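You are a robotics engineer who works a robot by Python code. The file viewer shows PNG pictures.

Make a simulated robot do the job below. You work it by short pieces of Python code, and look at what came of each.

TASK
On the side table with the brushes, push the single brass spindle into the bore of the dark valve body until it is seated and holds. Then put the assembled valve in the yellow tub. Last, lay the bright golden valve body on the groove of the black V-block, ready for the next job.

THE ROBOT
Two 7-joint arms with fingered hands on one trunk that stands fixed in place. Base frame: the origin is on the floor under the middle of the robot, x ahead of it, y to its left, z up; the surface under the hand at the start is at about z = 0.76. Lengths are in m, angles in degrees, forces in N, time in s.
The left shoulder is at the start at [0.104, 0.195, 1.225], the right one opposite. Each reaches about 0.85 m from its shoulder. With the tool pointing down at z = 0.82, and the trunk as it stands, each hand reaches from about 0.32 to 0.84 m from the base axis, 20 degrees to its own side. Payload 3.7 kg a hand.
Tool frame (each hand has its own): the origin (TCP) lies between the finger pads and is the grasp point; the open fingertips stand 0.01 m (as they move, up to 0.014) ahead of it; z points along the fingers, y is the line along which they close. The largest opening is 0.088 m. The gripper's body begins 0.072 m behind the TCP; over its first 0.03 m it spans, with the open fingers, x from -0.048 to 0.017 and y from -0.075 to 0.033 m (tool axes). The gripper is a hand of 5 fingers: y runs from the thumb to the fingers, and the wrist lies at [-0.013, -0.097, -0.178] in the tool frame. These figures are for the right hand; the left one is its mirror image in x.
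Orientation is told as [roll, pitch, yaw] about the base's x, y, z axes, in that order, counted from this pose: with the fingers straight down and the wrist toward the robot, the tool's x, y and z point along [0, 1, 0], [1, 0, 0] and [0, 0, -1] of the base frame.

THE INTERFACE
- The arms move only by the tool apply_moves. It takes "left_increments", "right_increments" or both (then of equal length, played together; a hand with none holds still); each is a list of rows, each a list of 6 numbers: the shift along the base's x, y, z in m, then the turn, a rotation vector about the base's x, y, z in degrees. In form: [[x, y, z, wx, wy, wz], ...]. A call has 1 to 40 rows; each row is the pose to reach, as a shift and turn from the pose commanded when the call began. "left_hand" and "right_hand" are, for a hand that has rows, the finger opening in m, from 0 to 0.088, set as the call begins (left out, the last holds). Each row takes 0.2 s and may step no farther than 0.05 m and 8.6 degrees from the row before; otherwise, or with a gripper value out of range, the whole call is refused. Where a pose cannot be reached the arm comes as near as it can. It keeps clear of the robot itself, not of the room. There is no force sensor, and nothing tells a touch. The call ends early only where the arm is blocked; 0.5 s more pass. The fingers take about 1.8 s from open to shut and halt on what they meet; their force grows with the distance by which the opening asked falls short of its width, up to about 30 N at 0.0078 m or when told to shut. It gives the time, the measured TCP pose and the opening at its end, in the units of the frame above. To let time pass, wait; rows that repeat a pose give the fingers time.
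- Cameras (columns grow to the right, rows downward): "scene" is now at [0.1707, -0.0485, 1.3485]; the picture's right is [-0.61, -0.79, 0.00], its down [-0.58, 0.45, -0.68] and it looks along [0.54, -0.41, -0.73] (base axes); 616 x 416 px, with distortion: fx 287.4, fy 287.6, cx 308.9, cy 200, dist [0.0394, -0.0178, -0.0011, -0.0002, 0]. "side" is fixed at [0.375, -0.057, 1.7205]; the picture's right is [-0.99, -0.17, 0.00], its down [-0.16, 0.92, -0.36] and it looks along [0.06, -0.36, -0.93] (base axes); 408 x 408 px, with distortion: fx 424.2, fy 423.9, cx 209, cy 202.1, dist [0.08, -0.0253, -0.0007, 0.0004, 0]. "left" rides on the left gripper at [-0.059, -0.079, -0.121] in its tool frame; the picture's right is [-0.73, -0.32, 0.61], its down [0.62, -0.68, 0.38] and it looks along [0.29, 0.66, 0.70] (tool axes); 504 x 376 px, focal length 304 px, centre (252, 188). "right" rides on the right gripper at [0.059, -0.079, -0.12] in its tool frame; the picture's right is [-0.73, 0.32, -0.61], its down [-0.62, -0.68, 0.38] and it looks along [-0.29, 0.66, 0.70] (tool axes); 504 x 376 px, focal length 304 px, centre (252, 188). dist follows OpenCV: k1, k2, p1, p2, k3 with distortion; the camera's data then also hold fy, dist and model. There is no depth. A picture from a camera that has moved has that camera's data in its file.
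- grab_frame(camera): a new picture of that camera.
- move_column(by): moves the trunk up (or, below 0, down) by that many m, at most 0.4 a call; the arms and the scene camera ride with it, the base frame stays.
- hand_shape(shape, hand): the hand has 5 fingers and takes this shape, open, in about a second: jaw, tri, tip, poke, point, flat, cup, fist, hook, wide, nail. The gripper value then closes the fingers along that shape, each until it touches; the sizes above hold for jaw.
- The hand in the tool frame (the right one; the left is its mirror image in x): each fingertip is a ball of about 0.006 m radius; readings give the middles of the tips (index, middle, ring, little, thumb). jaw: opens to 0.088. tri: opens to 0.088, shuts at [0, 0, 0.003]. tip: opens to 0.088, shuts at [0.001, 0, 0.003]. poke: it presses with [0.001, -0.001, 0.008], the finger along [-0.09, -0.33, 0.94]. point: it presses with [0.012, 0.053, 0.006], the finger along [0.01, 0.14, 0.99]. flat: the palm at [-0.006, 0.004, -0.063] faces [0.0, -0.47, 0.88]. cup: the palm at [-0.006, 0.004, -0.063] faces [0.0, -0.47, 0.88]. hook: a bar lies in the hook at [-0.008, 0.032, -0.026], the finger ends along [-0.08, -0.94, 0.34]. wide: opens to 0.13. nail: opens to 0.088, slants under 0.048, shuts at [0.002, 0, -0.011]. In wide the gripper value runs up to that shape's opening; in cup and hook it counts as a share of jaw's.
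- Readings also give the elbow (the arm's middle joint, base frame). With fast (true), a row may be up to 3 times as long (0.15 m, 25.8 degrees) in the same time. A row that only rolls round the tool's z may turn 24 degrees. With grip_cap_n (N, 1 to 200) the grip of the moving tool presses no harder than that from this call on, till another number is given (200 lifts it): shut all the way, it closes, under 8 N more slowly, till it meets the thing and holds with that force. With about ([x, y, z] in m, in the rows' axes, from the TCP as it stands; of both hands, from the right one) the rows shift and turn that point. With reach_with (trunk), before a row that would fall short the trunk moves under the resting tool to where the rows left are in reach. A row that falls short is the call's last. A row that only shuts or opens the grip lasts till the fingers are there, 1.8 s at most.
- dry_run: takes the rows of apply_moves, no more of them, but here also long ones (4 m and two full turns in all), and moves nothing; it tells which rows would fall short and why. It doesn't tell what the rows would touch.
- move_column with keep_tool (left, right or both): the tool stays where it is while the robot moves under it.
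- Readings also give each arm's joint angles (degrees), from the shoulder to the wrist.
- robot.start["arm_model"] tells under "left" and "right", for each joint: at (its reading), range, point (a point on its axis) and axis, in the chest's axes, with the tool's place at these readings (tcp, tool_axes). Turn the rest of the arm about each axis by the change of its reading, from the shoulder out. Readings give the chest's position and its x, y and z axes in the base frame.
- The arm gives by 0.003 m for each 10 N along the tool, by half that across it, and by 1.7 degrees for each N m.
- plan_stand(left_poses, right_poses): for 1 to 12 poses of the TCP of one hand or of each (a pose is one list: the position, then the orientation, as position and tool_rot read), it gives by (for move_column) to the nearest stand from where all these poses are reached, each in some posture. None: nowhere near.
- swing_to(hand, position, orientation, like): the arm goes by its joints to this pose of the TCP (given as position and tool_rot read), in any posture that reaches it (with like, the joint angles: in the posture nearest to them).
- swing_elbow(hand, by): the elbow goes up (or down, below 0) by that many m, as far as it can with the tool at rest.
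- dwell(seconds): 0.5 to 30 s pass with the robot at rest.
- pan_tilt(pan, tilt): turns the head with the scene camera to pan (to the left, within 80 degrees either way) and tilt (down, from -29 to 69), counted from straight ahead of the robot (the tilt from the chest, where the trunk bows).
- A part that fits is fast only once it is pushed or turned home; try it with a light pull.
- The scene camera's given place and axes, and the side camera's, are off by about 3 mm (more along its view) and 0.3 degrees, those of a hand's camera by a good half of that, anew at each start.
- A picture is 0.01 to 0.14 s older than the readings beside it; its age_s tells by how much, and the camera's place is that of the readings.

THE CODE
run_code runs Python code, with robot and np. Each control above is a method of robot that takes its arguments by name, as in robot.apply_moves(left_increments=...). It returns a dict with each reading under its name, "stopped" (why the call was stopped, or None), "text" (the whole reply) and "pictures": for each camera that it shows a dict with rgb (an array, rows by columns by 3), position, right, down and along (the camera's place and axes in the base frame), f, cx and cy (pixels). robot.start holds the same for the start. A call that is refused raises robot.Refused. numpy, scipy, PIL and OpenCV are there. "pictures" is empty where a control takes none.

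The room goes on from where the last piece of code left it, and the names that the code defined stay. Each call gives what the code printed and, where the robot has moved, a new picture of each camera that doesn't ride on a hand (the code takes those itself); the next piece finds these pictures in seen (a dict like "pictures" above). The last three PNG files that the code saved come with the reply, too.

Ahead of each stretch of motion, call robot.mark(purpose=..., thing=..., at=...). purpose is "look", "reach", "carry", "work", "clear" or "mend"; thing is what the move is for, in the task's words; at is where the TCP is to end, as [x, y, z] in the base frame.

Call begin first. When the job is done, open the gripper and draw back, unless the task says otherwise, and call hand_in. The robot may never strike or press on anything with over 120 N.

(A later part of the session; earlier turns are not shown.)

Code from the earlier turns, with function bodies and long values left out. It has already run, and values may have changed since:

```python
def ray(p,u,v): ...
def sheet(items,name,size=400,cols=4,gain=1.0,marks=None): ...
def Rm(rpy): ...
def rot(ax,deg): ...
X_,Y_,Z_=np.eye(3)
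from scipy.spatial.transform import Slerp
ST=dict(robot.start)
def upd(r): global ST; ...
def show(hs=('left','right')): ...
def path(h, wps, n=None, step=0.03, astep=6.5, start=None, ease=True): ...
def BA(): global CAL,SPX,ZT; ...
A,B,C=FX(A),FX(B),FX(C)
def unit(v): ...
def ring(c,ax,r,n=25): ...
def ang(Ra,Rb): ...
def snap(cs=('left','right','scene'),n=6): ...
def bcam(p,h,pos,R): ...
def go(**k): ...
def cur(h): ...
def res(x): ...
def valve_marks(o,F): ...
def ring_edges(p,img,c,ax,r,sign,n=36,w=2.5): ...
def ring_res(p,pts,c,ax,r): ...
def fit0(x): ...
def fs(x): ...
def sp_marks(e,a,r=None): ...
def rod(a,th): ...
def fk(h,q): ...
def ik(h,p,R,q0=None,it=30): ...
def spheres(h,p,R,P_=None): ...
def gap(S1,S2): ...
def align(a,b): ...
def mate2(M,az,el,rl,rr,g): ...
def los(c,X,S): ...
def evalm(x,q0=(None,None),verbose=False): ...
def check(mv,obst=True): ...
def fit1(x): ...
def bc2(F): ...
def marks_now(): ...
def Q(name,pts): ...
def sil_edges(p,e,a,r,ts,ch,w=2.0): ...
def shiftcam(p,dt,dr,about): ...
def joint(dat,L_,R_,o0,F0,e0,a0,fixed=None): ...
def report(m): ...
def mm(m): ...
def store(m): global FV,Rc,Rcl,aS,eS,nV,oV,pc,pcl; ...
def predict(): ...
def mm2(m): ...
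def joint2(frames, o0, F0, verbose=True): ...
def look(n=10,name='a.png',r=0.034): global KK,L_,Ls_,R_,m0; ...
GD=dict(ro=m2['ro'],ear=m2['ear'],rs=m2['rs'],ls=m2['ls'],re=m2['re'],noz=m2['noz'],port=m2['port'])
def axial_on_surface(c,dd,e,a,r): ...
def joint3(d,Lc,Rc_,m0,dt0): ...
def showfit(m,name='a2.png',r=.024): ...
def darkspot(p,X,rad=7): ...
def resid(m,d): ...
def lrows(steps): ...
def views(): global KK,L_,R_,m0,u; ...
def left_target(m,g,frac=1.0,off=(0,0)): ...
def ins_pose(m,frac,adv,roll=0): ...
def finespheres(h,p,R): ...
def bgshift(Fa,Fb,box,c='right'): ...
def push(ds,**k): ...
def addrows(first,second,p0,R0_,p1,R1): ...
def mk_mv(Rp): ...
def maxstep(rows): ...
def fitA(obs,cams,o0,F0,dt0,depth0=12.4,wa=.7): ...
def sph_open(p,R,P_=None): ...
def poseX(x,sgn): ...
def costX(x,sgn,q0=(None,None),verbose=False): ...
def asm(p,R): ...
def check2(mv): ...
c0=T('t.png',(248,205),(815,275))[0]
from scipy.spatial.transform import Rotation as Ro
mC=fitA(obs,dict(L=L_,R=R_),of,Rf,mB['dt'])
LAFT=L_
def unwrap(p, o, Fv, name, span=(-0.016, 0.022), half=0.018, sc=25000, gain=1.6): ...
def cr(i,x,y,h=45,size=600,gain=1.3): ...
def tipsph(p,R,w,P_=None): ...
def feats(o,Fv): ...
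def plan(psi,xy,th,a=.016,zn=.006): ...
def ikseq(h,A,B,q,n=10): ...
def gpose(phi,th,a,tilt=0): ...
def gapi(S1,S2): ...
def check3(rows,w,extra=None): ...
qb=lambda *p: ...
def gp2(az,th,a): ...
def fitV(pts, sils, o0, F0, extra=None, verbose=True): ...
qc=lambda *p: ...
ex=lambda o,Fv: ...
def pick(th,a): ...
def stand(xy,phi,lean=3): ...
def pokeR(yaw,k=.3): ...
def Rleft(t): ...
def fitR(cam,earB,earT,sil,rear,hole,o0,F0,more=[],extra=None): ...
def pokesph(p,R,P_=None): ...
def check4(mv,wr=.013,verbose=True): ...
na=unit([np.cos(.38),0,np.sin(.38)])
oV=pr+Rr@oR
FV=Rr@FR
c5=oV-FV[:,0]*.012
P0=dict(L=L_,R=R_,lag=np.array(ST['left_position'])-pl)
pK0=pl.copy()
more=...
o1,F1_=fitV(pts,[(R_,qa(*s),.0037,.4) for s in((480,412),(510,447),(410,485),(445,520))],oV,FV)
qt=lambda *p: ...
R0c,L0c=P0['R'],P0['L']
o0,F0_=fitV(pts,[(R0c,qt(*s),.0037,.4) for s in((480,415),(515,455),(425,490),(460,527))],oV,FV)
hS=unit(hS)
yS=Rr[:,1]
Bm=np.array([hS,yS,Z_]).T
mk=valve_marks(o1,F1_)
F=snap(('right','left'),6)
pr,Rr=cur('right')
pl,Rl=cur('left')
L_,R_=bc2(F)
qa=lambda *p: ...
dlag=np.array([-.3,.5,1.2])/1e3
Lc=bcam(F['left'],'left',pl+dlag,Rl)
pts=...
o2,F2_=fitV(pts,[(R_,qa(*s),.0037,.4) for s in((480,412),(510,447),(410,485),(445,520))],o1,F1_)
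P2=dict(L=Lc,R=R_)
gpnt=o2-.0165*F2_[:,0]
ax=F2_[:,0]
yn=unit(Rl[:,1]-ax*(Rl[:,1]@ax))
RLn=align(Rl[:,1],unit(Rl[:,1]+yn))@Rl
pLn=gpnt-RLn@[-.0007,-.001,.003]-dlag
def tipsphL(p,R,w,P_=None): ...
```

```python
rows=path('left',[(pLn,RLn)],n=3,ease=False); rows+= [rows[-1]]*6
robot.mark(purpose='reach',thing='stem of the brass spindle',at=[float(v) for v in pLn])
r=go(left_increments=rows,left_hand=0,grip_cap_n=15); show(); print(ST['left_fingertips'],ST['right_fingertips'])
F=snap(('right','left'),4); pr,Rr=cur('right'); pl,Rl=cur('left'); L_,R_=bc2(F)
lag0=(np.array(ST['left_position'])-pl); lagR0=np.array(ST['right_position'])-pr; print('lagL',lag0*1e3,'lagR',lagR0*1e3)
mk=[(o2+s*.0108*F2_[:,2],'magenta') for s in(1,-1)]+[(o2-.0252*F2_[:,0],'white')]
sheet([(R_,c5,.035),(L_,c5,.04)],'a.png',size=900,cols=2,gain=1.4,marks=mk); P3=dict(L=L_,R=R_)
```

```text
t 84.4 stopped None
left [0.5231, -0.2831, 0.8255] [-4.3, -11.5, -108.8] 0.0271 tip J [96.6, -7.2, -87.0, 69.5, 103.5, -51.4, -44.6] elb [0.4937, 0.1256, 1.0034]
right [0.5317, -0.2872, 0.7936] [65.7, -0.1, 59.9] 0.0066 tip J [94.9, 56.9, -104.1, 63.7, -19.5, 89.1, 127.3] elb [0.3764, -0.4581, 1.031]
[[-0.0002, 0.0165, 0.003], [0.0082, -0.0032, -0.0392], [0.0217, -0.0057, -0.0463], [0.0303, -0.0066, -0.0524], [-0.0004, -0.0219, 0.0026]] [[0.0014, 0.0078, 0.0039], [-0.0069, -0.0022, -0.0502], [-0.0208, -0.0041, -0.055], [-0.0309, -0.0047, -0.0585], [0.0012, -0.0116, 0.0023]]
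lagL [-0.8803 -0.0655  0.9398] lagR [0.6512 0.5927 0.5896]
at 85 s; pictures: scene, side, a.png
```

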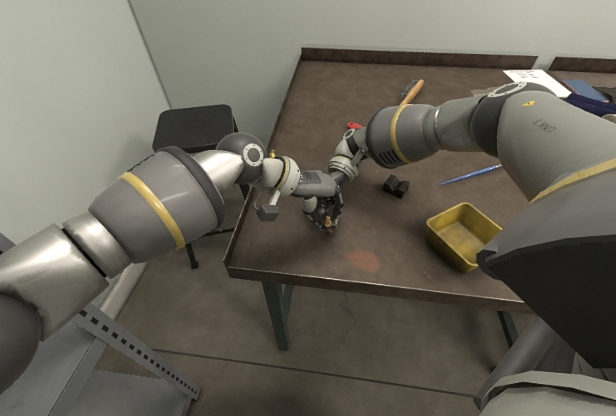

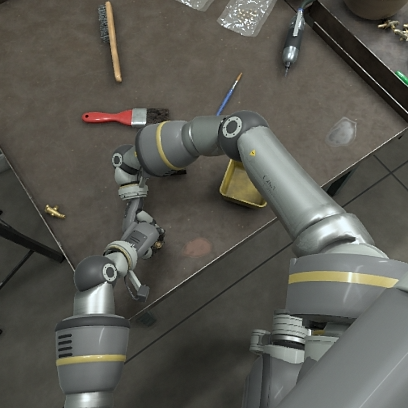

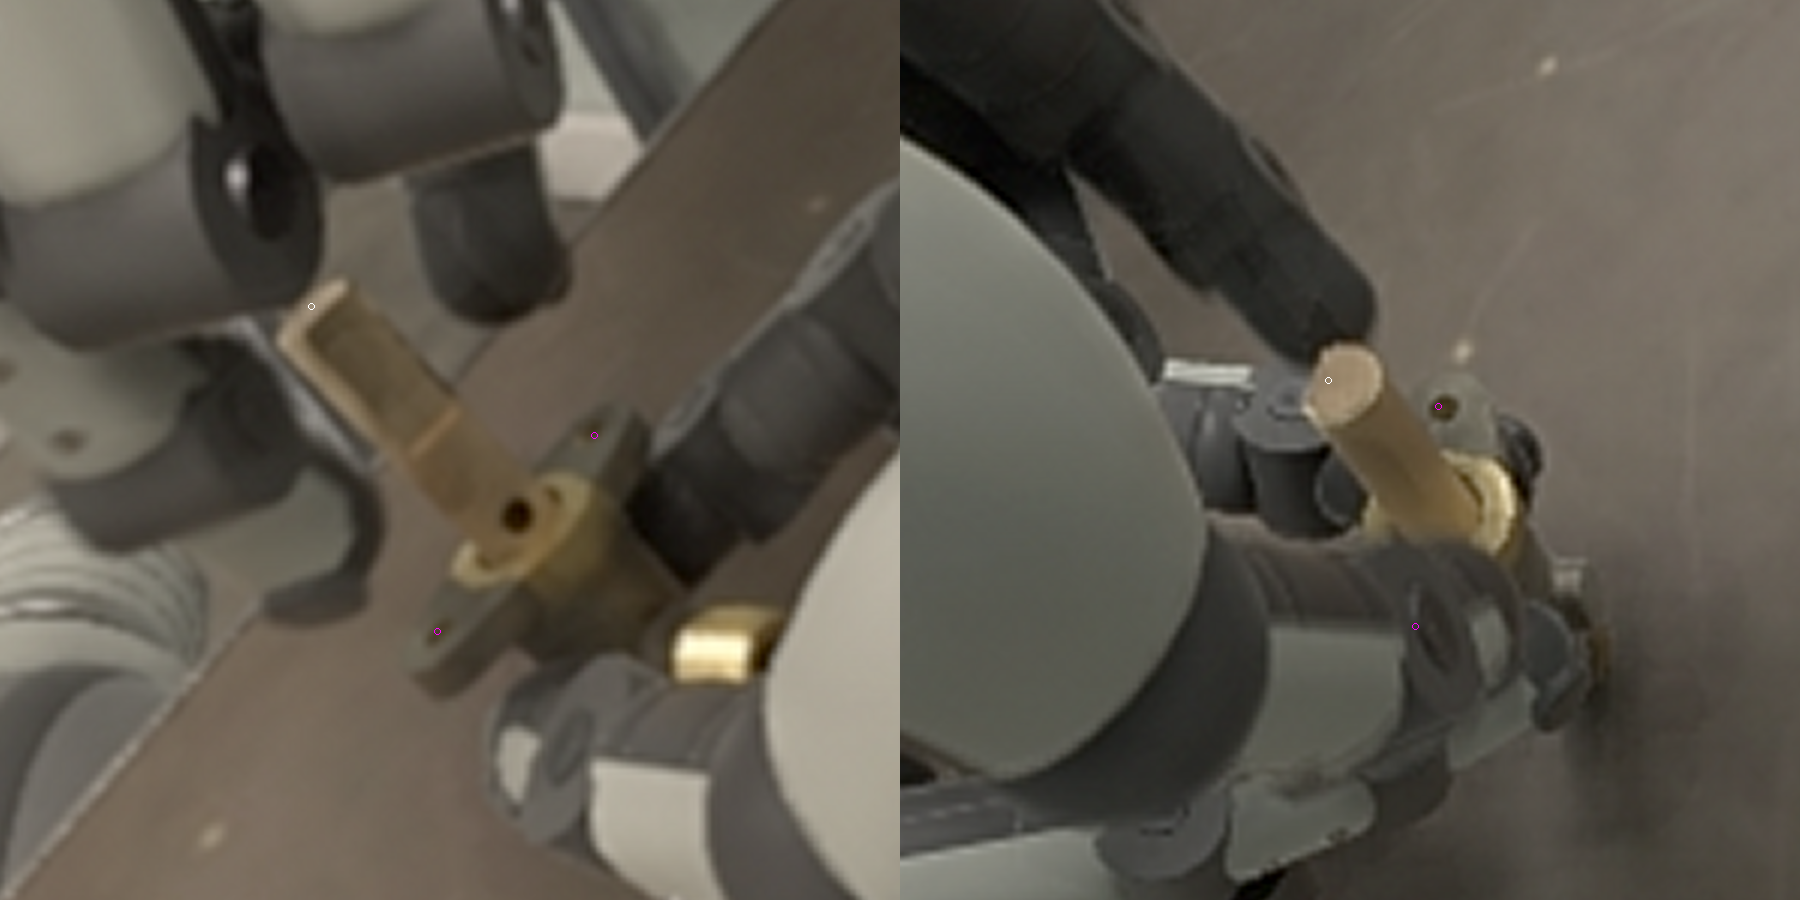

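```python
F=snap(('right','left'),4); L_,R_=bc2(F)
sheet([(R_,c5,.035),(L_,c5,.04)],'a.png',size=900,cols=2,gain=1.4,marks=mk); P3=dict(L=L_,R=R_)
```

```text
at 85 s; pictures: a.png
```

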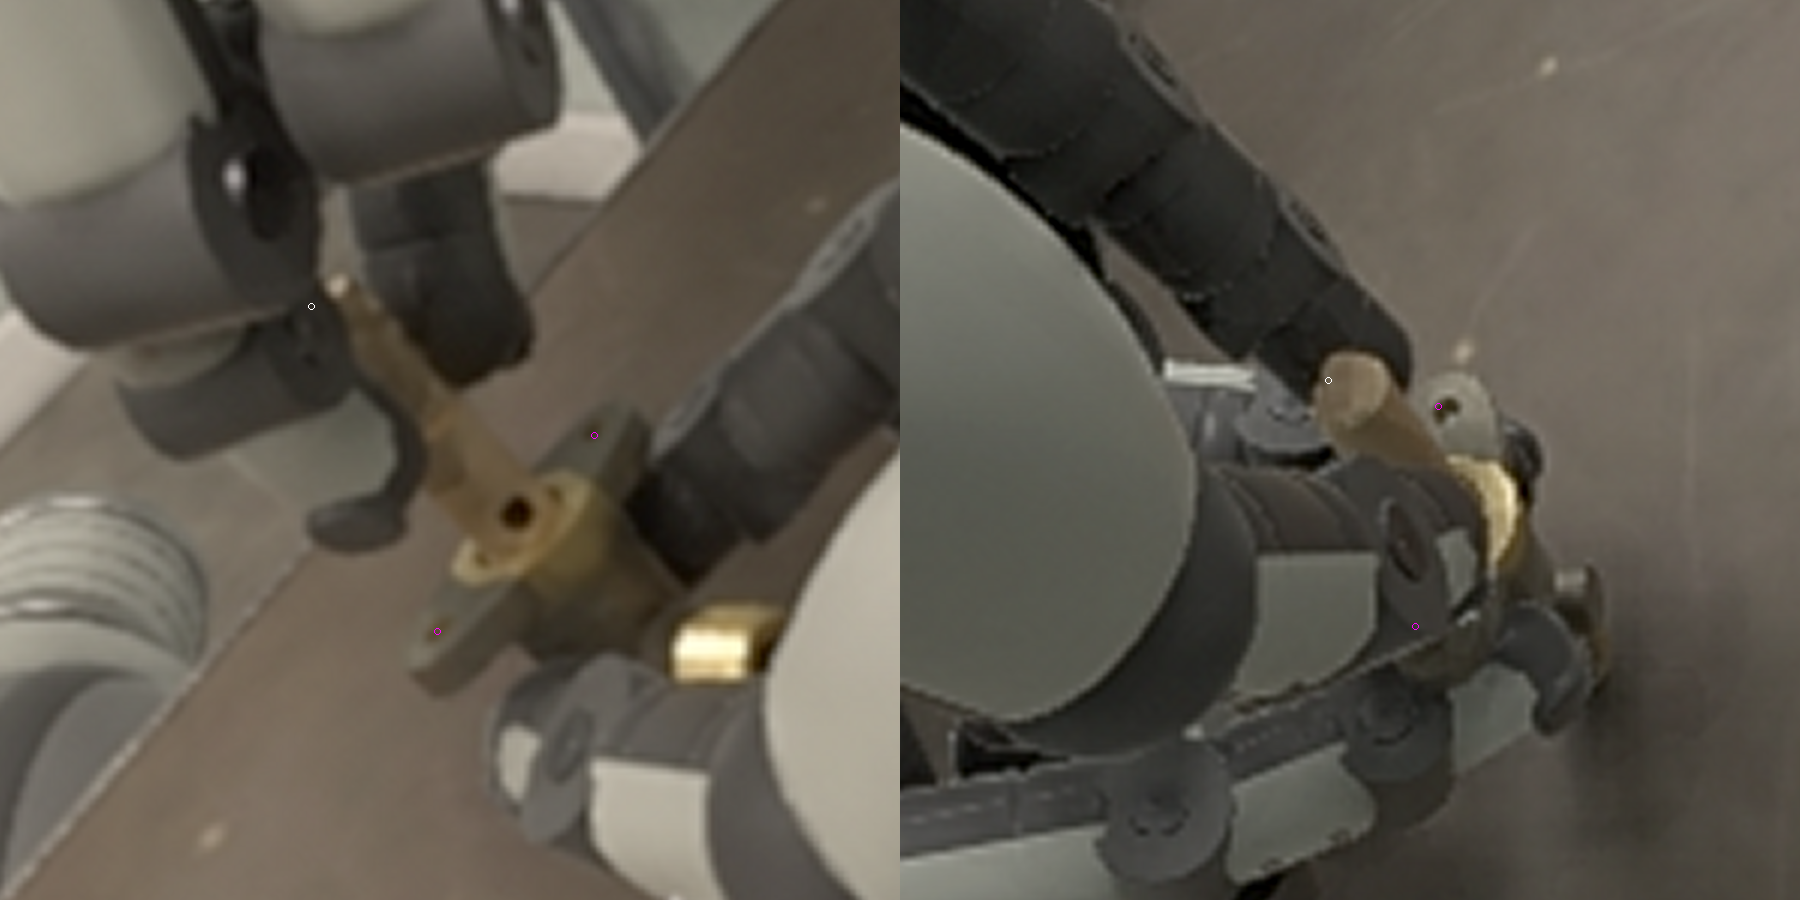

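```python
ax=F2_[:,0]; pl0=pl.copy(); dirp=unit(ax+np.array([0,0,-.25]))
rows=[[0]*6]*2+path('left',[(pl+dirp*.008,Rl)],n=3,ease=False)
robot.mark(purpose='work',thing='brass spindle, pushed home in the dark valve body',at=[float(v) for v in pl+dirp*.003])
r=go(left_increments=rows); show(); print(ST['left_fingertips'],ST['right_fingertips'])
F=snap(('right','left'),3); pr,Rr=cur('right'); pl,Rl=cur('left'); R_=bcam(F['right'],'right',pr,Rr); L_=F['left']
lag=(np.array(ST['left_position'])-pl); print('lagL change',(lag-lag0)*1e3,'along',(lag-lag0)@dirp*1e3,'lagR change',(np.array(ST['right_position'])-pr-lagR0)*1e3)
sheet([(R_,c5,.035),(L_,c5,.04)],'a.png',size=900,cols=2,gain=1.4,marks=mk); P4=dict(L=L_,R=R_)
```

```text
t 86.6 stopped None
left [0.5245, -0.2844, 0.8189] [-4.3, -11.5, -108.9] 0.0 tip J [95.8, -7.7, -87.0, 68.4, 103.3, -51.3, -45.5] elb [0.4912, 0.1205, 1.0004]
right [0.5316, -0.2886, 0.7921] [65.7, -0.1, 59.9] 0.0078 tip J [94.8, 56.8, -104.1, 63.5, -19.5, 89.1, 127.1] elb [0.3756, -0.4594, 1.0314]
[[-0.0018, -0.0015, 0.0017], [0.0072, -0.0018, -0.0495], [0.0211, -0.0053, -0.0543], [0.0301, -0.0061, -0.0583], [0.0051, -0.0034, 0.0011]] [[0.0026, 0.0059, 0.0028], [-0.0069, -0.0022, -0.0502], [-0.0208, -0.0041, -0.055], [-0.0309, -0.0047, -0.0585], [-0.0024, -0.0129, 0.0017]]
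lagL change [0.2146 0.0147 1.2017] along -1.142520669251255 lagR change [-0.1 -1.4 -1.5]
at 87 s; pictures: scene, side, a.png
```

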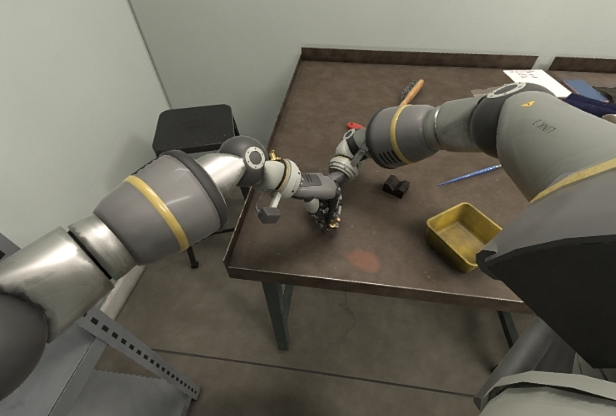

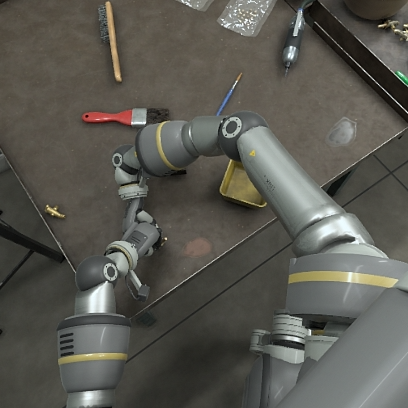

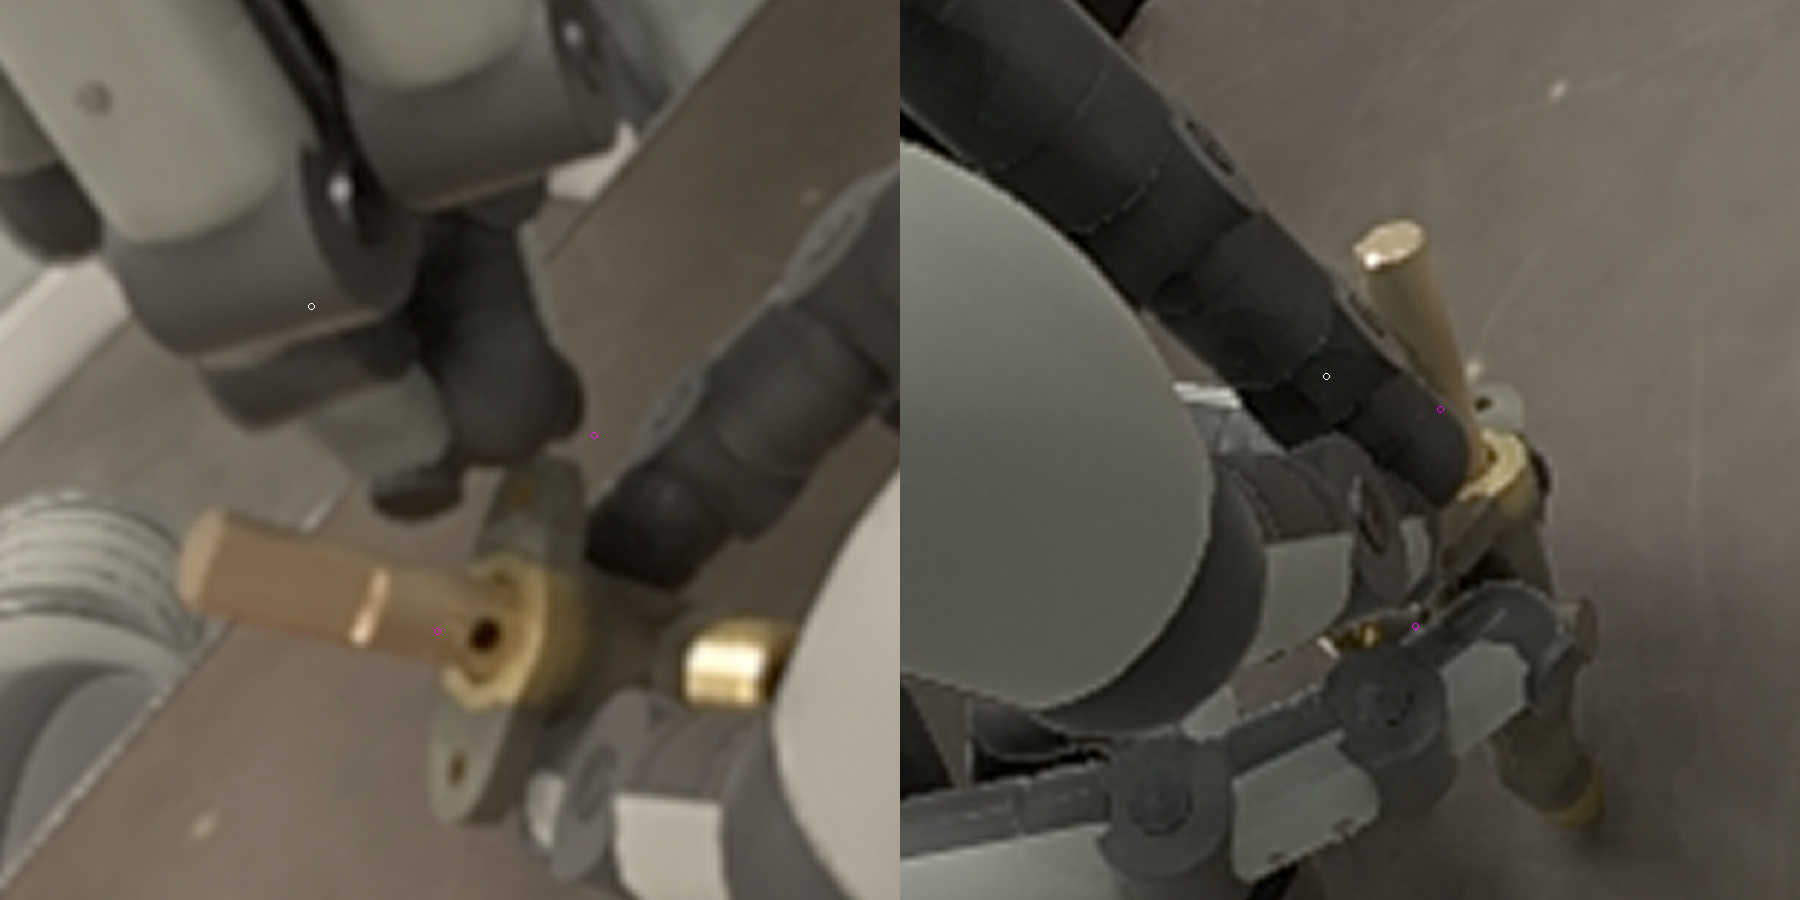

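```python
F=snap(('right','left','scene','side'),6); R_=bcam(F['right'],'right',pr+np.array([-.1,-1.4,-1.5])/1e3*0,Rr); L_=bcam(F['left'],'left',pl+dlag,Rl)
sheet([(R_,c5+[0,0,-.006],.035),(L_,c5+[0,0,-.012],.045)],'a.png',size=900,cols=2,gain=1.5)
sheet([(F['scene'],c5,.06),(F['side'],c5,.07)],'b.png',size=600,cols=2,gain=1.3)
```

```text
at 87 s; pictures: a.png, b.png
```

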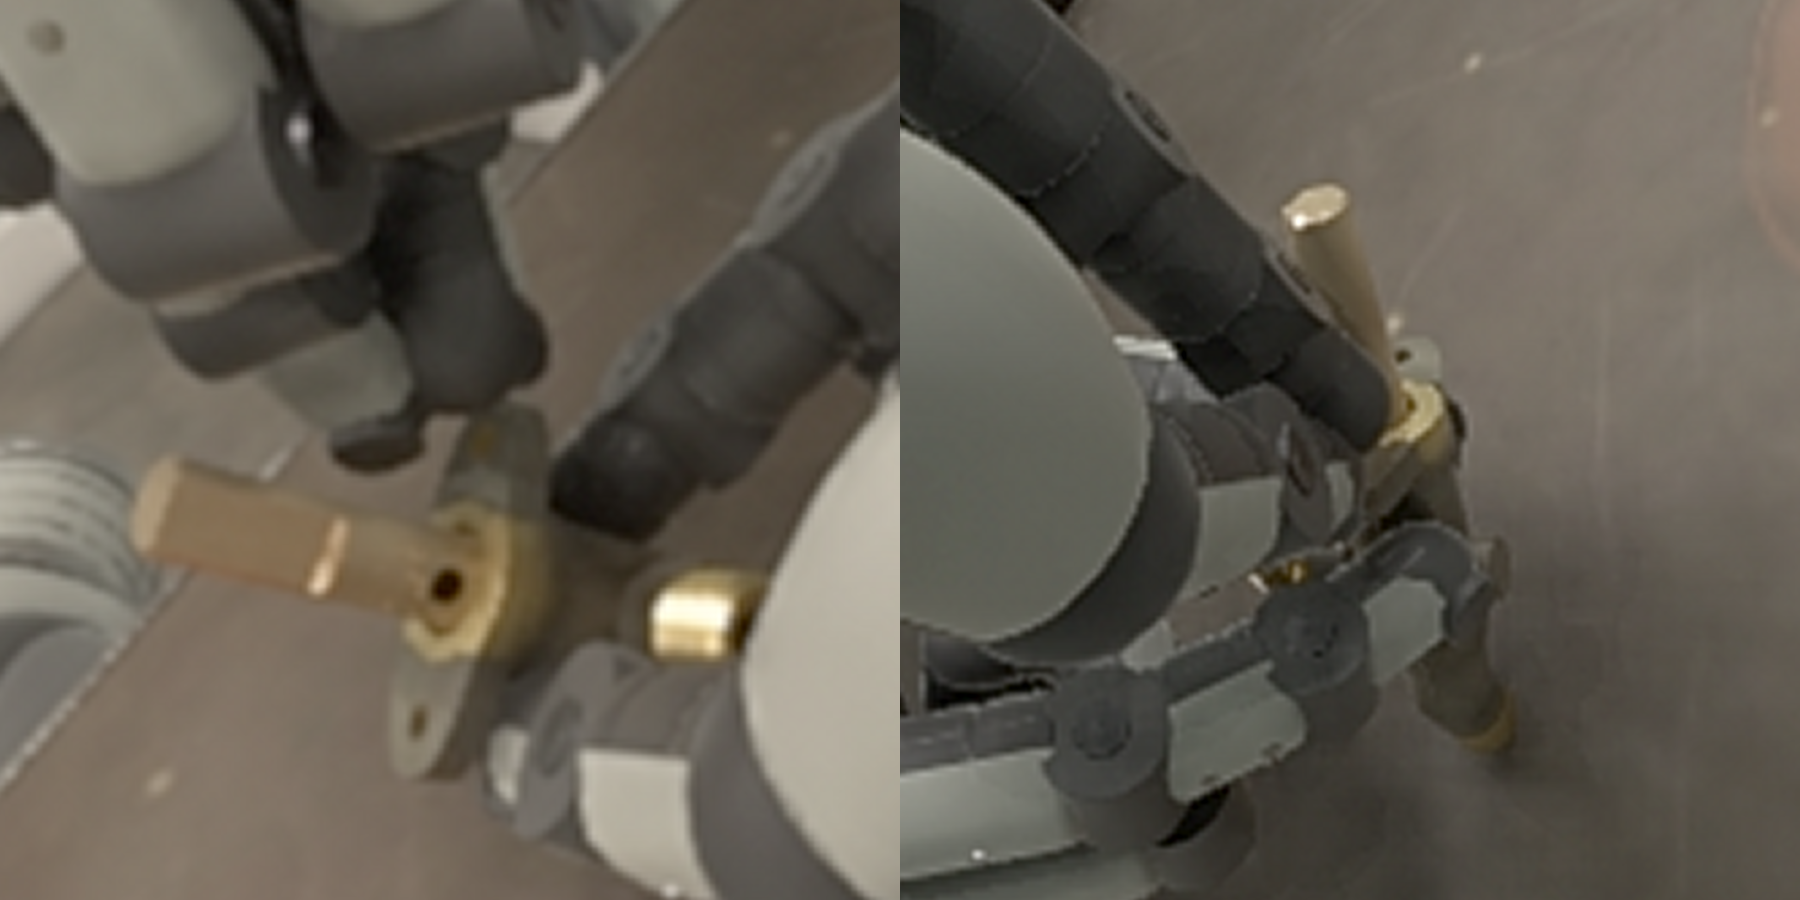

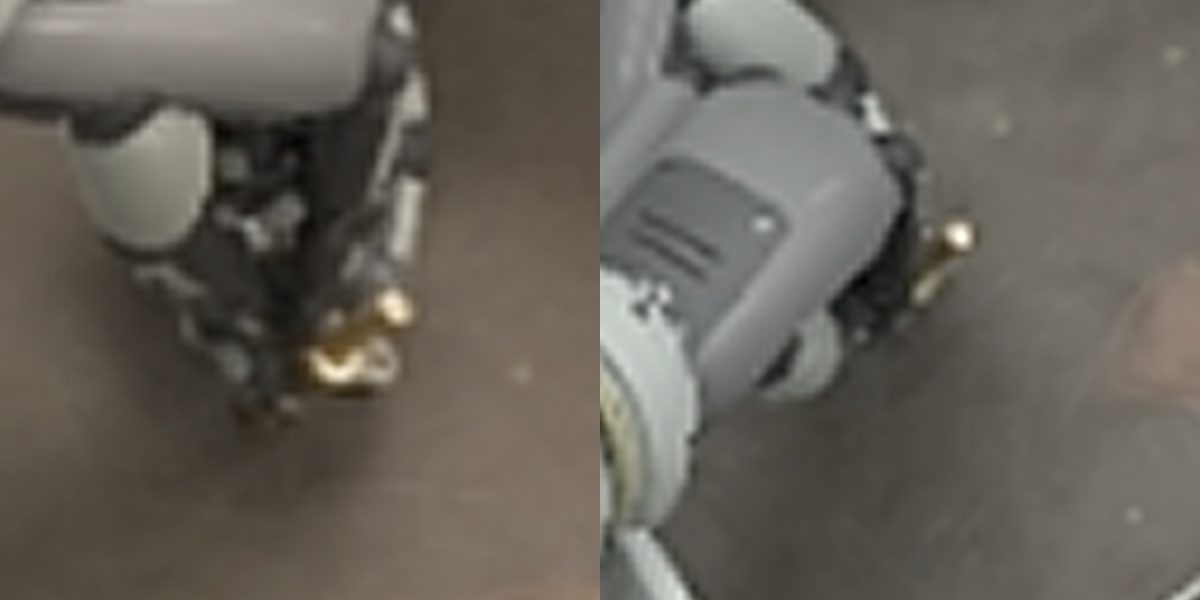

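```python
qa=lambda *p:Q('a.png',[p])[0]
pts=[(R_,qa(482,443),[0,0,-.0108],.4),(R_,qa(418,722),[0,0,.0108],.4),(R_,qa(158,505),[-.0254,.0005,0],.6),
     (L_,qa(1402,354),[0,0,.0108],.7),(L_,qa(1316,206),[-.0252,-.0005,0],.7),(L_,qa(1490,562),[.02,-.0088,0],1.5),(L_,qa(1486,722),GD['noz'],1.5)]
o3,F3_=fitV(pts,[(R_,qa(*s),.0037,.4) for s in((375,517),(410,525),(355,607),(385,615))],o2,F2_)
def holepos(c,uv,o,Fv,r=.0036):
    s,d=ray(c,*uv); a=Fv[:,0]; s_=s-o; sp=s_-a*(s_@a); dp=d-a*(d@a); A_,B_,C_=dp@dp,2*sp@dp,sp@sp-r*r
    t=(-B_-np.sqrt(max(B_*B_-4*A_*C_,0)))/(2*A_); X=(s_+t*d)@Fv; return round(-X[0]*1e3,2),round(float(np.degrees(np.arctan2(X[2],X[1]))),1)
print('now',holepos(R_,qa(446,585),o3,F3_))
sheet([(P2['R'],c5,.035)],'t.png',size=900,cols=1); print('before pinch',holepos(P2['R'],Q('t.png',[(518,514)])[0],o2,F2_)); print('before poke',holepos(P0['R'],Q('t.png',[(525,524)])[0],o0,F0_))
sheet([(LAFT,c0,.04)],'t.png',size=900,cols=1); print('hanging, 53 s',holepos(mC['L'],Q('t.png',[(436,549)])[0],mC['o'],mC['F']))
oR=(o3-pr)@Rr; FR=Rr.T@F3_; print('in right',(oR*1e3).round(1),FR.T.round(2),'base',F3_.T.round(2))
tr=np.array(ST['right_fingertips'])@Rr.T+pr; tl=np.array(ST['left_fingertips'])@Rl.T+pl+dlag
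print('right tips in valve',((tr[0]-o3)@F3_*1e3).round(1),((tr[4]-o3)@F3_*1e3).round(1),'left tips',((tl[0]-o3)@F3_*1e3).round(1),((tl[4]-o3)@F3_*1e3).round(1))
rimP=ring(o3+F3_@(GD['noz']+.0032*na),F3_@na,.0042); print('foot',rimP[rimP[:,2].argmin()])
sheet([(R_,c5+[0,0,-.006],.035),(L_,c5+[0,0,-.012],.045)],'b.png',size=700,cols=2,gain=1.5,marks=valve_marks(o3,F3_))
```

```text
rms 0.74 x [ -4.9  -5.2  -3.9  21.9 -18.4   7.3] sd [0.3 0.4 0.3 1.6 1.  2.5]
[ 0.3  1.   1.  -0.4  0.1  0.5  0.6 -0.3  0.2 -2.3  1.2  0.1 -0.2 -1.4
 -1.  -0.8 -0.2 -0.  -0.  -0.  -0.   0.  -0.   0. ]
now (np.float64(2.74), 10.7)
before pinch (np.float64(2.42), 9.6)
before poke (np.float64(2.57), 14.6)
hanging, 53 s (np.float64(2.75), 10.4)
in right [12.  -7.3  2.7] [[-0.91  0.41  0.05]
 [-0.17 -0.25 -0.95]
 [-0.38 -0.88  0.29]] base [[ 0.48  0.19 -0.85]
 [ 0.69 -0.68  0.24]
 [-0.54 -0.7  -0.46]]
right tips in valve [14.  -1.8 -8.1] [10.8  4.7 10. ] left tips [ -8.6  -0.9 -13.3] [ -4.9   4.3 -16.7]
foot [ 0.5365 -0.2853  0.7601]
at 87 s; pictures: t.png, b.png
```

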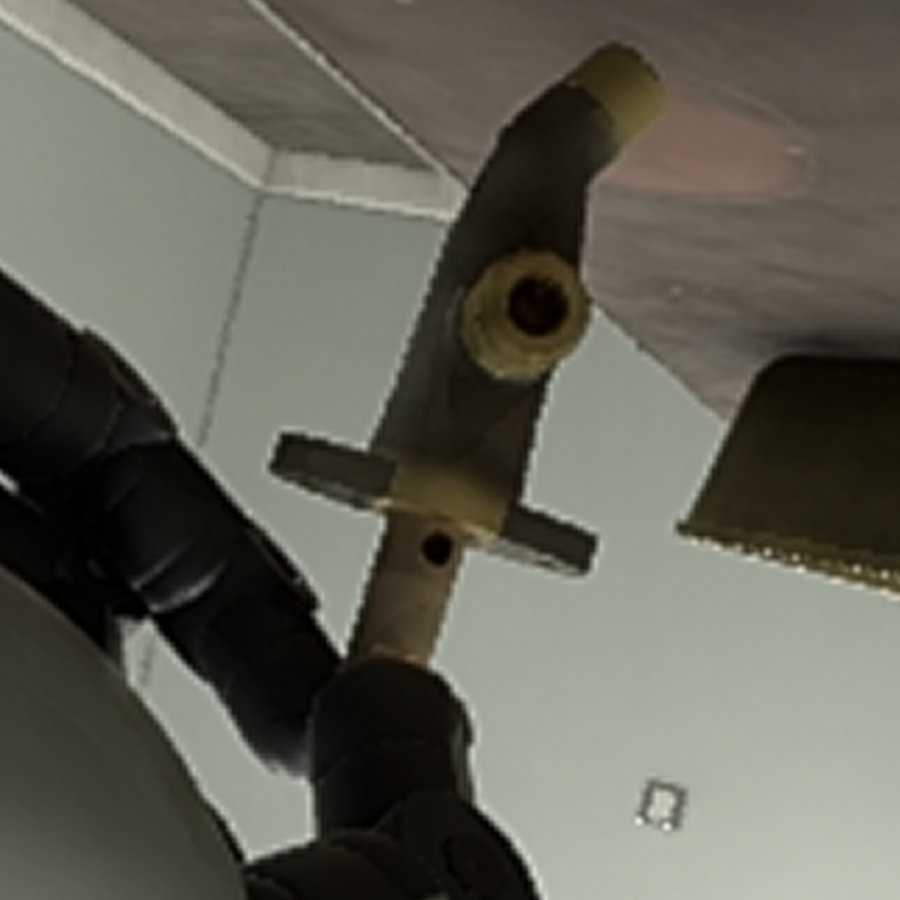

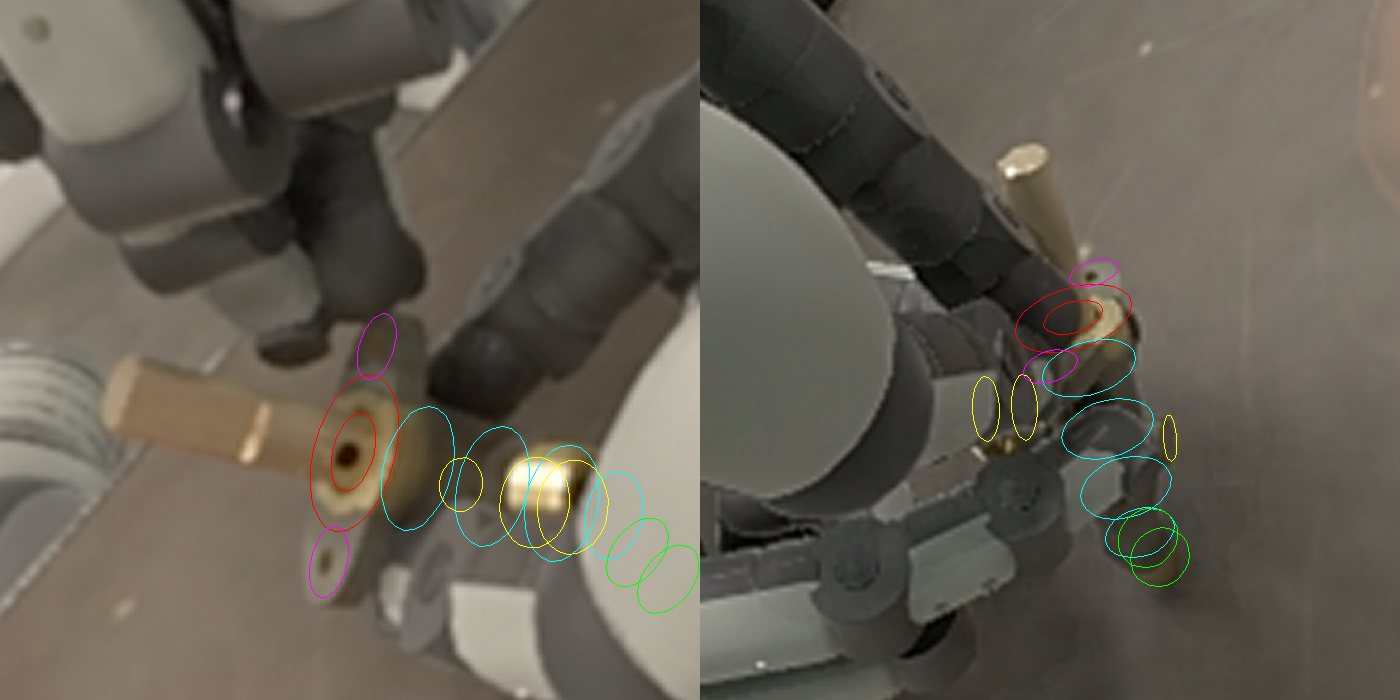

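```python
tubc=np.array([.35,-.475,.79])
def sq(c,half,angd,z,r=.012):
    P=[]
    for k in range(4):
        cc=rot(Z_,90*k)@[half-r,half-r,0]
        for t in np.radians(np.linspace(0,90,5)+90*k): P.append(cc+r*np.array([np.cos(t),np.sin(t),0]))
    P=np.array(P+[P[0]])@rot(Z_,angd).T; return P+[c[0],c[1],z]
mk=[(sq(tubc,.0575,-8,.806),'red'),(sq(tubc,.044,-8,.762),'cyan')]
sheet([(F['scene'],tubc,.1),(A['side'],tubc,.1),(A['right'],tubc,.1),(C['right'],tubc,.1)] if 'side' in A else [(F['scene'],tubc,.1),(F['side'],tubc,.1),(A['right'],tubc,.1),(C['right'],tubc,.1)],'a.png',size=600,cols=2,gain=1.2,marks=mk)
print(list(A.keys()),list(B.keys()),list(C.keys()))
```

```text
['scene', 'side', 'right', 'left'] ['scene', 'right', 'left'] ['scene', 'right', 'left']
at 87 s; pictures: a.png
```

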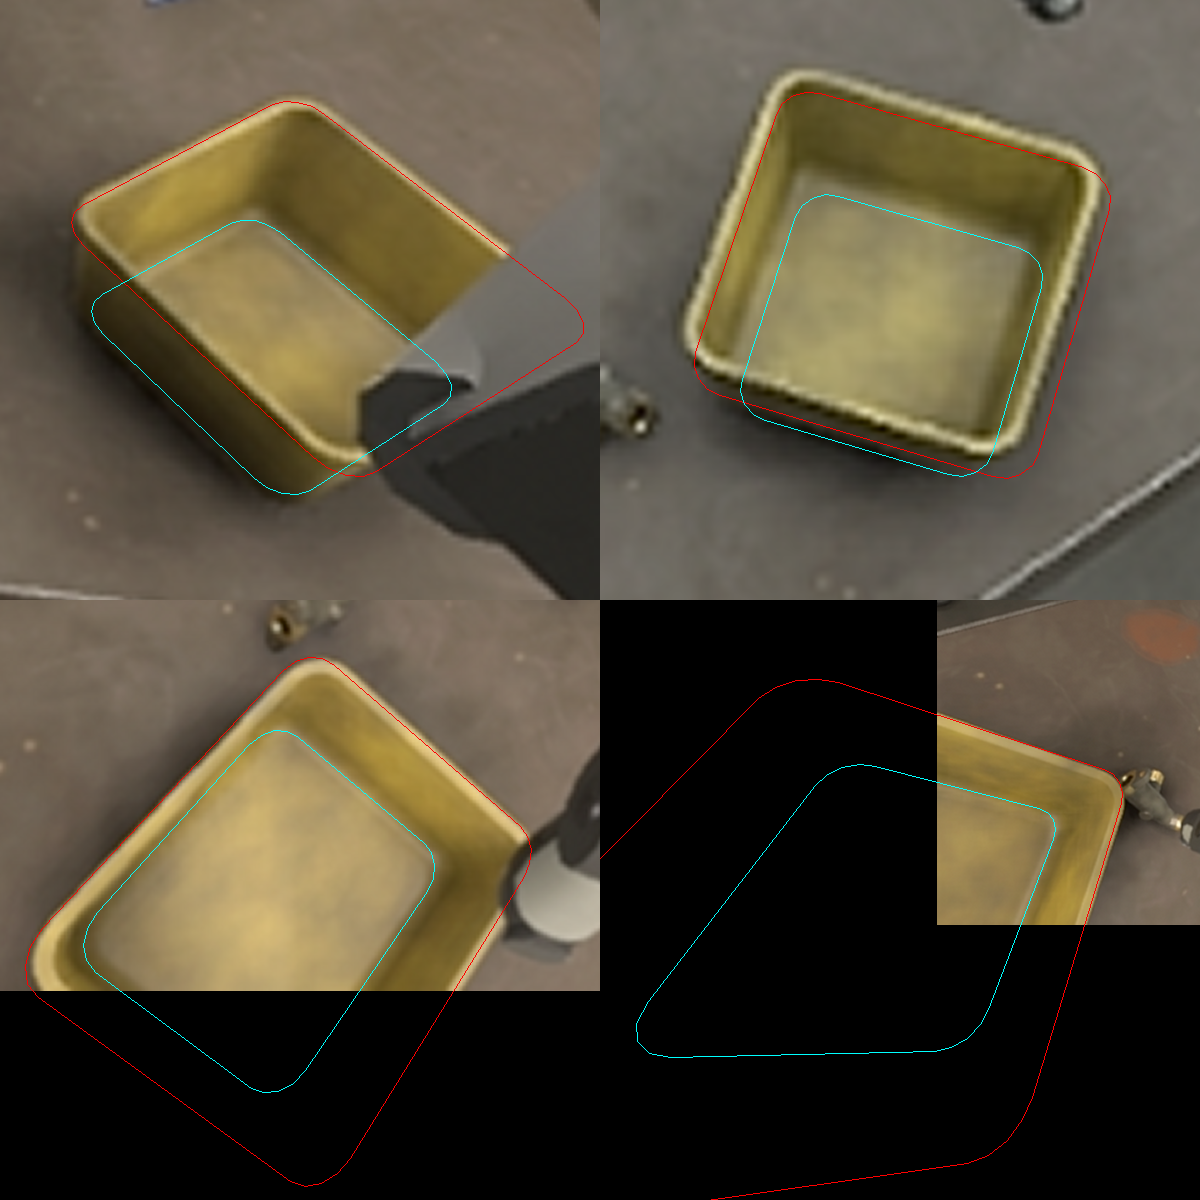

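```python
pr,Rr=cur('right'); pl,Rl=cur('left')
RT=Rm([0,0,37]); pT=np.array([.351,-.476,.832])
sl=Slerp([0,1],Ro.from_matrix([Rr,RT]))
rw=[(pr+[0,-.004,.016],sl(.04).as_matrix()),(np.array([.465,-.365,.848]),sl(.55).as_matrix()),(np.array([.385,-.445,.848]),sl(.93).as_matrix()),(pT,RT)]
lw=[(pl+[-.002,.014,.04],Rl),(np.array([.49,-.17,.92]),Rl),(np.array([.455,-.09,.94]),rot(Z_,12)@Rl)]
rr=path('right',rw,n=16); ll=path('left',lw,n=14)
mv=dict(left_increments=ll+[ll[-1]]*4,right_increments=[[0]*6]*2+rr)
def check5(mv,wr=.013,wl=0.):
    pl0,Rl0=cur('left');pr0,Rr0=cur('right'); ql=qr=None
    n=len(mv.get('left_increments',mv.get('right_increments')))
    for a,b in zip(mv.get('left_increments',[[0]*6]*n),mv.get('right_increments',[[0]*6]*n)):
        A_=(pl0+a[:3],Ro.from_rotvec(a[3:],degrees=True).as_matrix()@Rl0);B_=(pr0+b[:3],Ro.from_rotvec(b[3:],degrees=True).as_matrix()@Rr0)
        ql,e1,ml,Pl=ik('left',*A_,ql,8);qr,e2,mr,Pr=ik('right',*B_,qr,8)
        S1=tipsphL(*A_,wl,Pl);S2=tipsph(*B_,wr,Pr); g,ij=gapi(S1,S2)
        ends=B_[0]+(oR+np.array([[.0473,.0006,.0017],[.046,0,.009],[.044,.0045,.005],[.044,-.0045,.005],[-.0255,-.003,0],[.02,-.009,0],[.002,0,.0145],[.002,0,-.0145]])@FR.T)@B_[1].T
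        print(B_[0].round(3),'gap %.3f'%g,'low %.3f %.3f part %.3f'%((S1[:,2]-S1[:,3]).min(),(S2[:,2]-S2[:,3]).min(),ends[:,2].min()),ql.round(),qr.round(),round(e1+e2,4),'elbL',Pl[3].round(2))
    for k in mv: print(k,len(mv[k]),maxstep(mv[k]))
    print([l for l in robot.dry_run(**mv)['text'].split('\n') if 'fingertips' not in l])
check5(mv)
```

```text
[ 0.531 -0.288  0.793] gap 0.016 low 0.813 0.769 part 0.759 [ 97.  -7. -87.  70. 103. -51. -44.] [  95.   57. -104.   64.  -19.   89.  127.] 0.0 elbL [0.49 0.13 1.  ]
[ 0.531 -0.288  0.793] gap 0.029 low 0.827 0.769 part 0.759 [ 98.  -6. -87.  72. 104. -51. -42.] [  95.   57. -105.   64.  -19.   89.  127.] 0.0 elbL [0.5  0.13 1.01]
[ 0.531 -0.29   0.802] gap 0.040 low 0.844 0.779 part 0.768 [100.  -3. -87.  77. 104. -52. -40.] [  97.   59. -105.   66.  -20.   88.  128.] 0.0 elbL [0.5  0.15 1.02]
[ 0.526 -0.297  0.809] gap 0.052 low 0.857 0.789 part 0.776 [101.  -0. -86.  81. 104. -51. -37.] [  99.   62. -105.   71.  -22.   84.  129.] 0.0 elbL [0.51 0.16 1.02]
[ 0.517 -0.307  0.817] gap 0.067 low 0.868 0.802 part 0.785 [103.   3. -86.  86. 104. -51. -35.] [ 101.   68. -105.   78.  -26.   80.  130.] 0.0 elbL [0.51 0.18 1.03]
[ 0.507 -0.318  0.823] gap 0.084 low 0.879 0.814 part 0.792 [104.   6. -86.  91. 104. -51. -33.] [ 104.   73. -105.   84.  -30.   75.  131.] 0.0 elbL [0.51 0.2  1.04]
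[ 0.497 -0.33   0.829] gap 0.104 low 0.890 0.820 part 0.800 [105.   9. -86.  96. 104. -51. -31.] [ 106.   78. -105.   90.  -34.   71.  132.] 0.0 elbL [0.51 0.22 1.04]
[ 0.487 -0.341  0.835] gap 0.126 low 0.900 0.826 part 0.807 [105.  12. -85. 100. 104. -52. -29.] [ 108.   84. -105.   95.  -39.   68.  133.] 0.0 elbL [0.51 0.24 1.05]
[ 0.476 -0.352  0.841] gap 0.149 low 0.909 0.832 part 0.815 [106.  16. -85. 104. 103. -51. -27.] [ 109.   89. -104.  100.  -43.   65.  134.] 0.0 elbL [0.51 0.26 1.05]
[ 0.465 -0.365  0.846] gap 0.175 low 0.915 0.837 part 0.821 [107.  20. -85. 110. 101. -49. -21.] [ 110.   94. -103.  105.  -48.   62.  135.] 0.0 elbL [0.51 0.28 1.06]
[ 0.45  -0.38   0.848] gap 0.205 low 0.919 0.839 part 0.825 [108.  24. -86. 115.  98. -47. -16.] [ 110.   99. -103.  109.  -52.   60.  135.] 0.0 elbL [0.5  0.3  1.07]
[ 0.434 -0.396  0.848] gap 0.237 low 0.924 0.839 part 0.828 [109.  28. -86. 120.  95. -46. -11.] [ 110.  105. -103.  113.  -56.   57.  133.] 0.0 elbL [0.49 0.32 1.07]
[ 0.417 -0.413  0.848] gap 0.264 low 0.927 0.839 part 0.830 [110.  30. -86. 124.  93. -45.  -7.] [ 110.  111. -103.  116.  -59.   54.  131.] 0.0 elbL [0.49 0.34 1.08]
[ 0.4   -0.43   0.848] gap 0.285 low 0.929 0.838 part 0.832 [110.  32. -86. 125.  92. -45.  -5.] [ 110.  116. -103.  119.  -61.   51.  128.] 0.0 elbL [0.48 0.34 1.08]
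[ 0.383 -0.446  0.845] gap 0.301 low 0.929 0.836 part 0.832 [110.  32. -86. 125.  92. -45.  -5.] [ 110.  122. -104.  120.  -63.   48.  124.] 0.0 elbL [0.48 0.34 1.08]
[ 0.367 -0.461  0.84 ] gap 0.318 low 0.929 0.830 part 0.827 [110.  32. -86. 125.  92. -45.  -5.] [ 111.  125. -106.  120.  -62.   47.  119.] 0.0 elbL [0.48 0.34 1.08]
[ 0.356 -0.471  0.835] gap 0.330 low 0.929 0.825 part 0.822 [110.  32. -86. 125.  92. -45.  -5.] [ 110.  127. -107.  119.  -61.   46.  116.] 0.0 elbL [0.48 0.34 1.08]
[ 0.351 -0.476  0.832] gap 0.336 low 0.929 0.822 part 0.820 [110.  32. -86. 125.  92. -45.  -5.] [ 110.  128. -107.  119.  -60.   45.  113.] 0.0 elbL [0.48 0.34 1.08]
left_increments 18 (np.float64(0.021), np.float64(2.8))
right_increments 18 (np.float64(0.024), np.float64(5.5))
['every row is in reach']
at 87 s; pictures: scene, side
```

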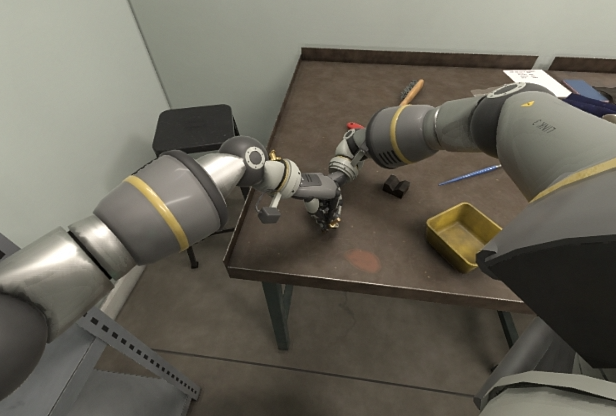

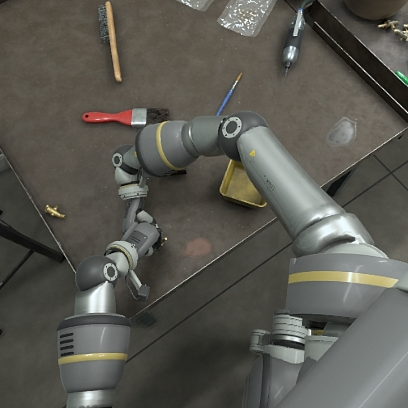

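```python
ql0=np.array(ST['left_joint angles']); nS=unit([-.83,-.55,0])
def viewgap(S,X,c):
    d=unit(X-c); v=S[:,:3]-c; t=np.clip(v@d,0,np.linalg.norm(X-c)); return (np.linalg.norm(v-t[:,None]*d,axis=1)-S[:,3]).min()
Gc=np.array([.79,-.333,.773]); Vc=np.array([.536,-.502,.78])
for p in ([.53,-.2,.92],[.47,-.2,.90],[.43,-.2,.90],[.45,-.22,.88],[.5,-.2,.87],[.42,-.17,.87]):
  for yw in (0,-15):
    R=rot(Z_,yw)@Rl; q,m,e,j,P_=ikseq('left',(pl,Rl),(np.array(p),R),ql0); S=tipsphL(np.array(p),R,0,P_)
    print(p,yw,'marg',round(m),'elbow',P_[3].round(2),'shelf %.3f'%((P_[3]-[.68,.15,0])@nS),'view G %.3f V %.3f'%(viewgap(S,Gc,F['scene']['position']),viewgap(S,Vc,F['scene']['position'])),'side G %.3f'%viewgap(S,Gc,F['side']['position']))
```

```text
[0.53, -0.2, 0.92] 0 marg 17 elbow [0.51 0.21 1.05] shelf 0.104 view G -0.015 V 0.117 side G 0.102
[0.53, -0.2, 0.92] -15 marg 17 elbow [0.51 0.18 1.05] shelf 0.121 view G -0.016 V 0.114 side G 0.082
[0.47, -0.2, 0.9] 0 marg 17 elbow [0.51 0.22 1.04] shelf 0.100 view G 0.005 V 0.074 side G 0.143
[0.47, -0.2, 0.9] -15 marg 17 elbow [0.51 0.2  1.03] shelf 0.115 view G -0.005 V 0.073 side G 0.113
[0.43, -0.2, 0.9] 0 marg 18 elbow [0.51 0.22 1.05] shelf 0.099 view G 0.007 V 0.054 side G 0.165
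[0.43, -0.2, 0.9] -15 marg 17 elbow [0.51 0.2  1.03] shelf 0.113 view G -0.007 V 0.055 side G 0.134
[0.45, -0.22, 0.88] 0 marg 17 elbow [0.51 0.2  1.03] shelf 0.111 view G 0.001 V 0.057 side G 0.149
[0.45, -0.22, 0.88] -15 marg 17 elbow [0.51 0.18 1.02] shelf 0.127 view G -0.013 V 0.057 side G 0.118
[0.5, -0.2, 0.87] 0 marg 17 elbow [0.51 0.22 1.02] shelf 0.106 view G 0.016 V 0.103 side G 0.140
[0.5, -0.2, 0.87] -15 marg 17 elbow [0.51 0.19 1.02] shelf 0.123 view G 0.010 V 0.102 side G 0.114
[0.42, -0.17, 0.87] 0 marg 18 elbow [0.51 0.25 1.03] shelf 0.089 view G 0.050 V 0.094 side G 0.204
[0.42, -0.17, 0.87] -15 marg 18 elbow [0.5  0.23 1.02] shelf 0.101 view G 0.036 V 0.094 side G 0.174
at 87 s; pictures: none, as the robot has not moved
```

```python
lw=[(pl+[-.002,.014,.038],Rl),(np.array([.492,-.207,.878]),rot(Z_,-8)@Rl)]
ll=path('left',lw,n=8)
mv=dict(left_increments=ll+[ll[-1]]*10,right_increments=[[0]*6]*2+rr)
d=robot.dry_run(**mv)['text']; print(d.split('\n')[0],[maxstep(v) for v in mv.values()])
if 'every row is in reach' in d:
    robot.mark(purpose='carry',thing='assembled valve, to the yellow tub',at=[.351,-.476,.776])
    r=go(**mv,grip_cap_n=10); show(); print(ST['right_fingertips'])
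    F=snap(('right','scene','side'),6); pr,Rr=cur('right'); R_=bcam(F['right'],'right',pr,Rr)
    mk=[(sq([.351,-.476],.0575,-8,.806),'red'),(sq([.351,-.476],.044,-8,.762),'cyan')]
    sheet([(R_,pr+[0,0,-.03],.11),(R_,pr,.04)],'a.png',size=900,cols=2,gain=1.3,marks=mk)
```

```text
every row is in reach [(np.float64(0.017), np.float64(1.8)), (np.float64(0.024), np.float64(5.5))]
t 90.8 stopped None
left [0.4922, -0.2061, 0.8776] [-4.5, -11.7, -116.6] 0.0 tip J [101.2, 6.1, -84.8, 90.6, 107.0, -56.3, -42.0] elb [0.5087, 0.1996, 1.0225]
right [0.3508, -0.4771, 0.8307] [-0.1, -0.3, 36.9] 0.0074 tip J [110.5, 128.2, -107.7, 118.8, -60.2, 45.3, 112.7] elb [0.0054, -0.4747, 1.1322]
[[0.0032, 0.008, 0.0039], [-0.0072, -0.0025, -0.0491], [-0.0208, -0.0041, -0.055], [-0.0309, -0.0047, -0.0585], [0.0021, -0.0128, 0.0019]]
at 91 s; pictures: scene, side, a.png
```

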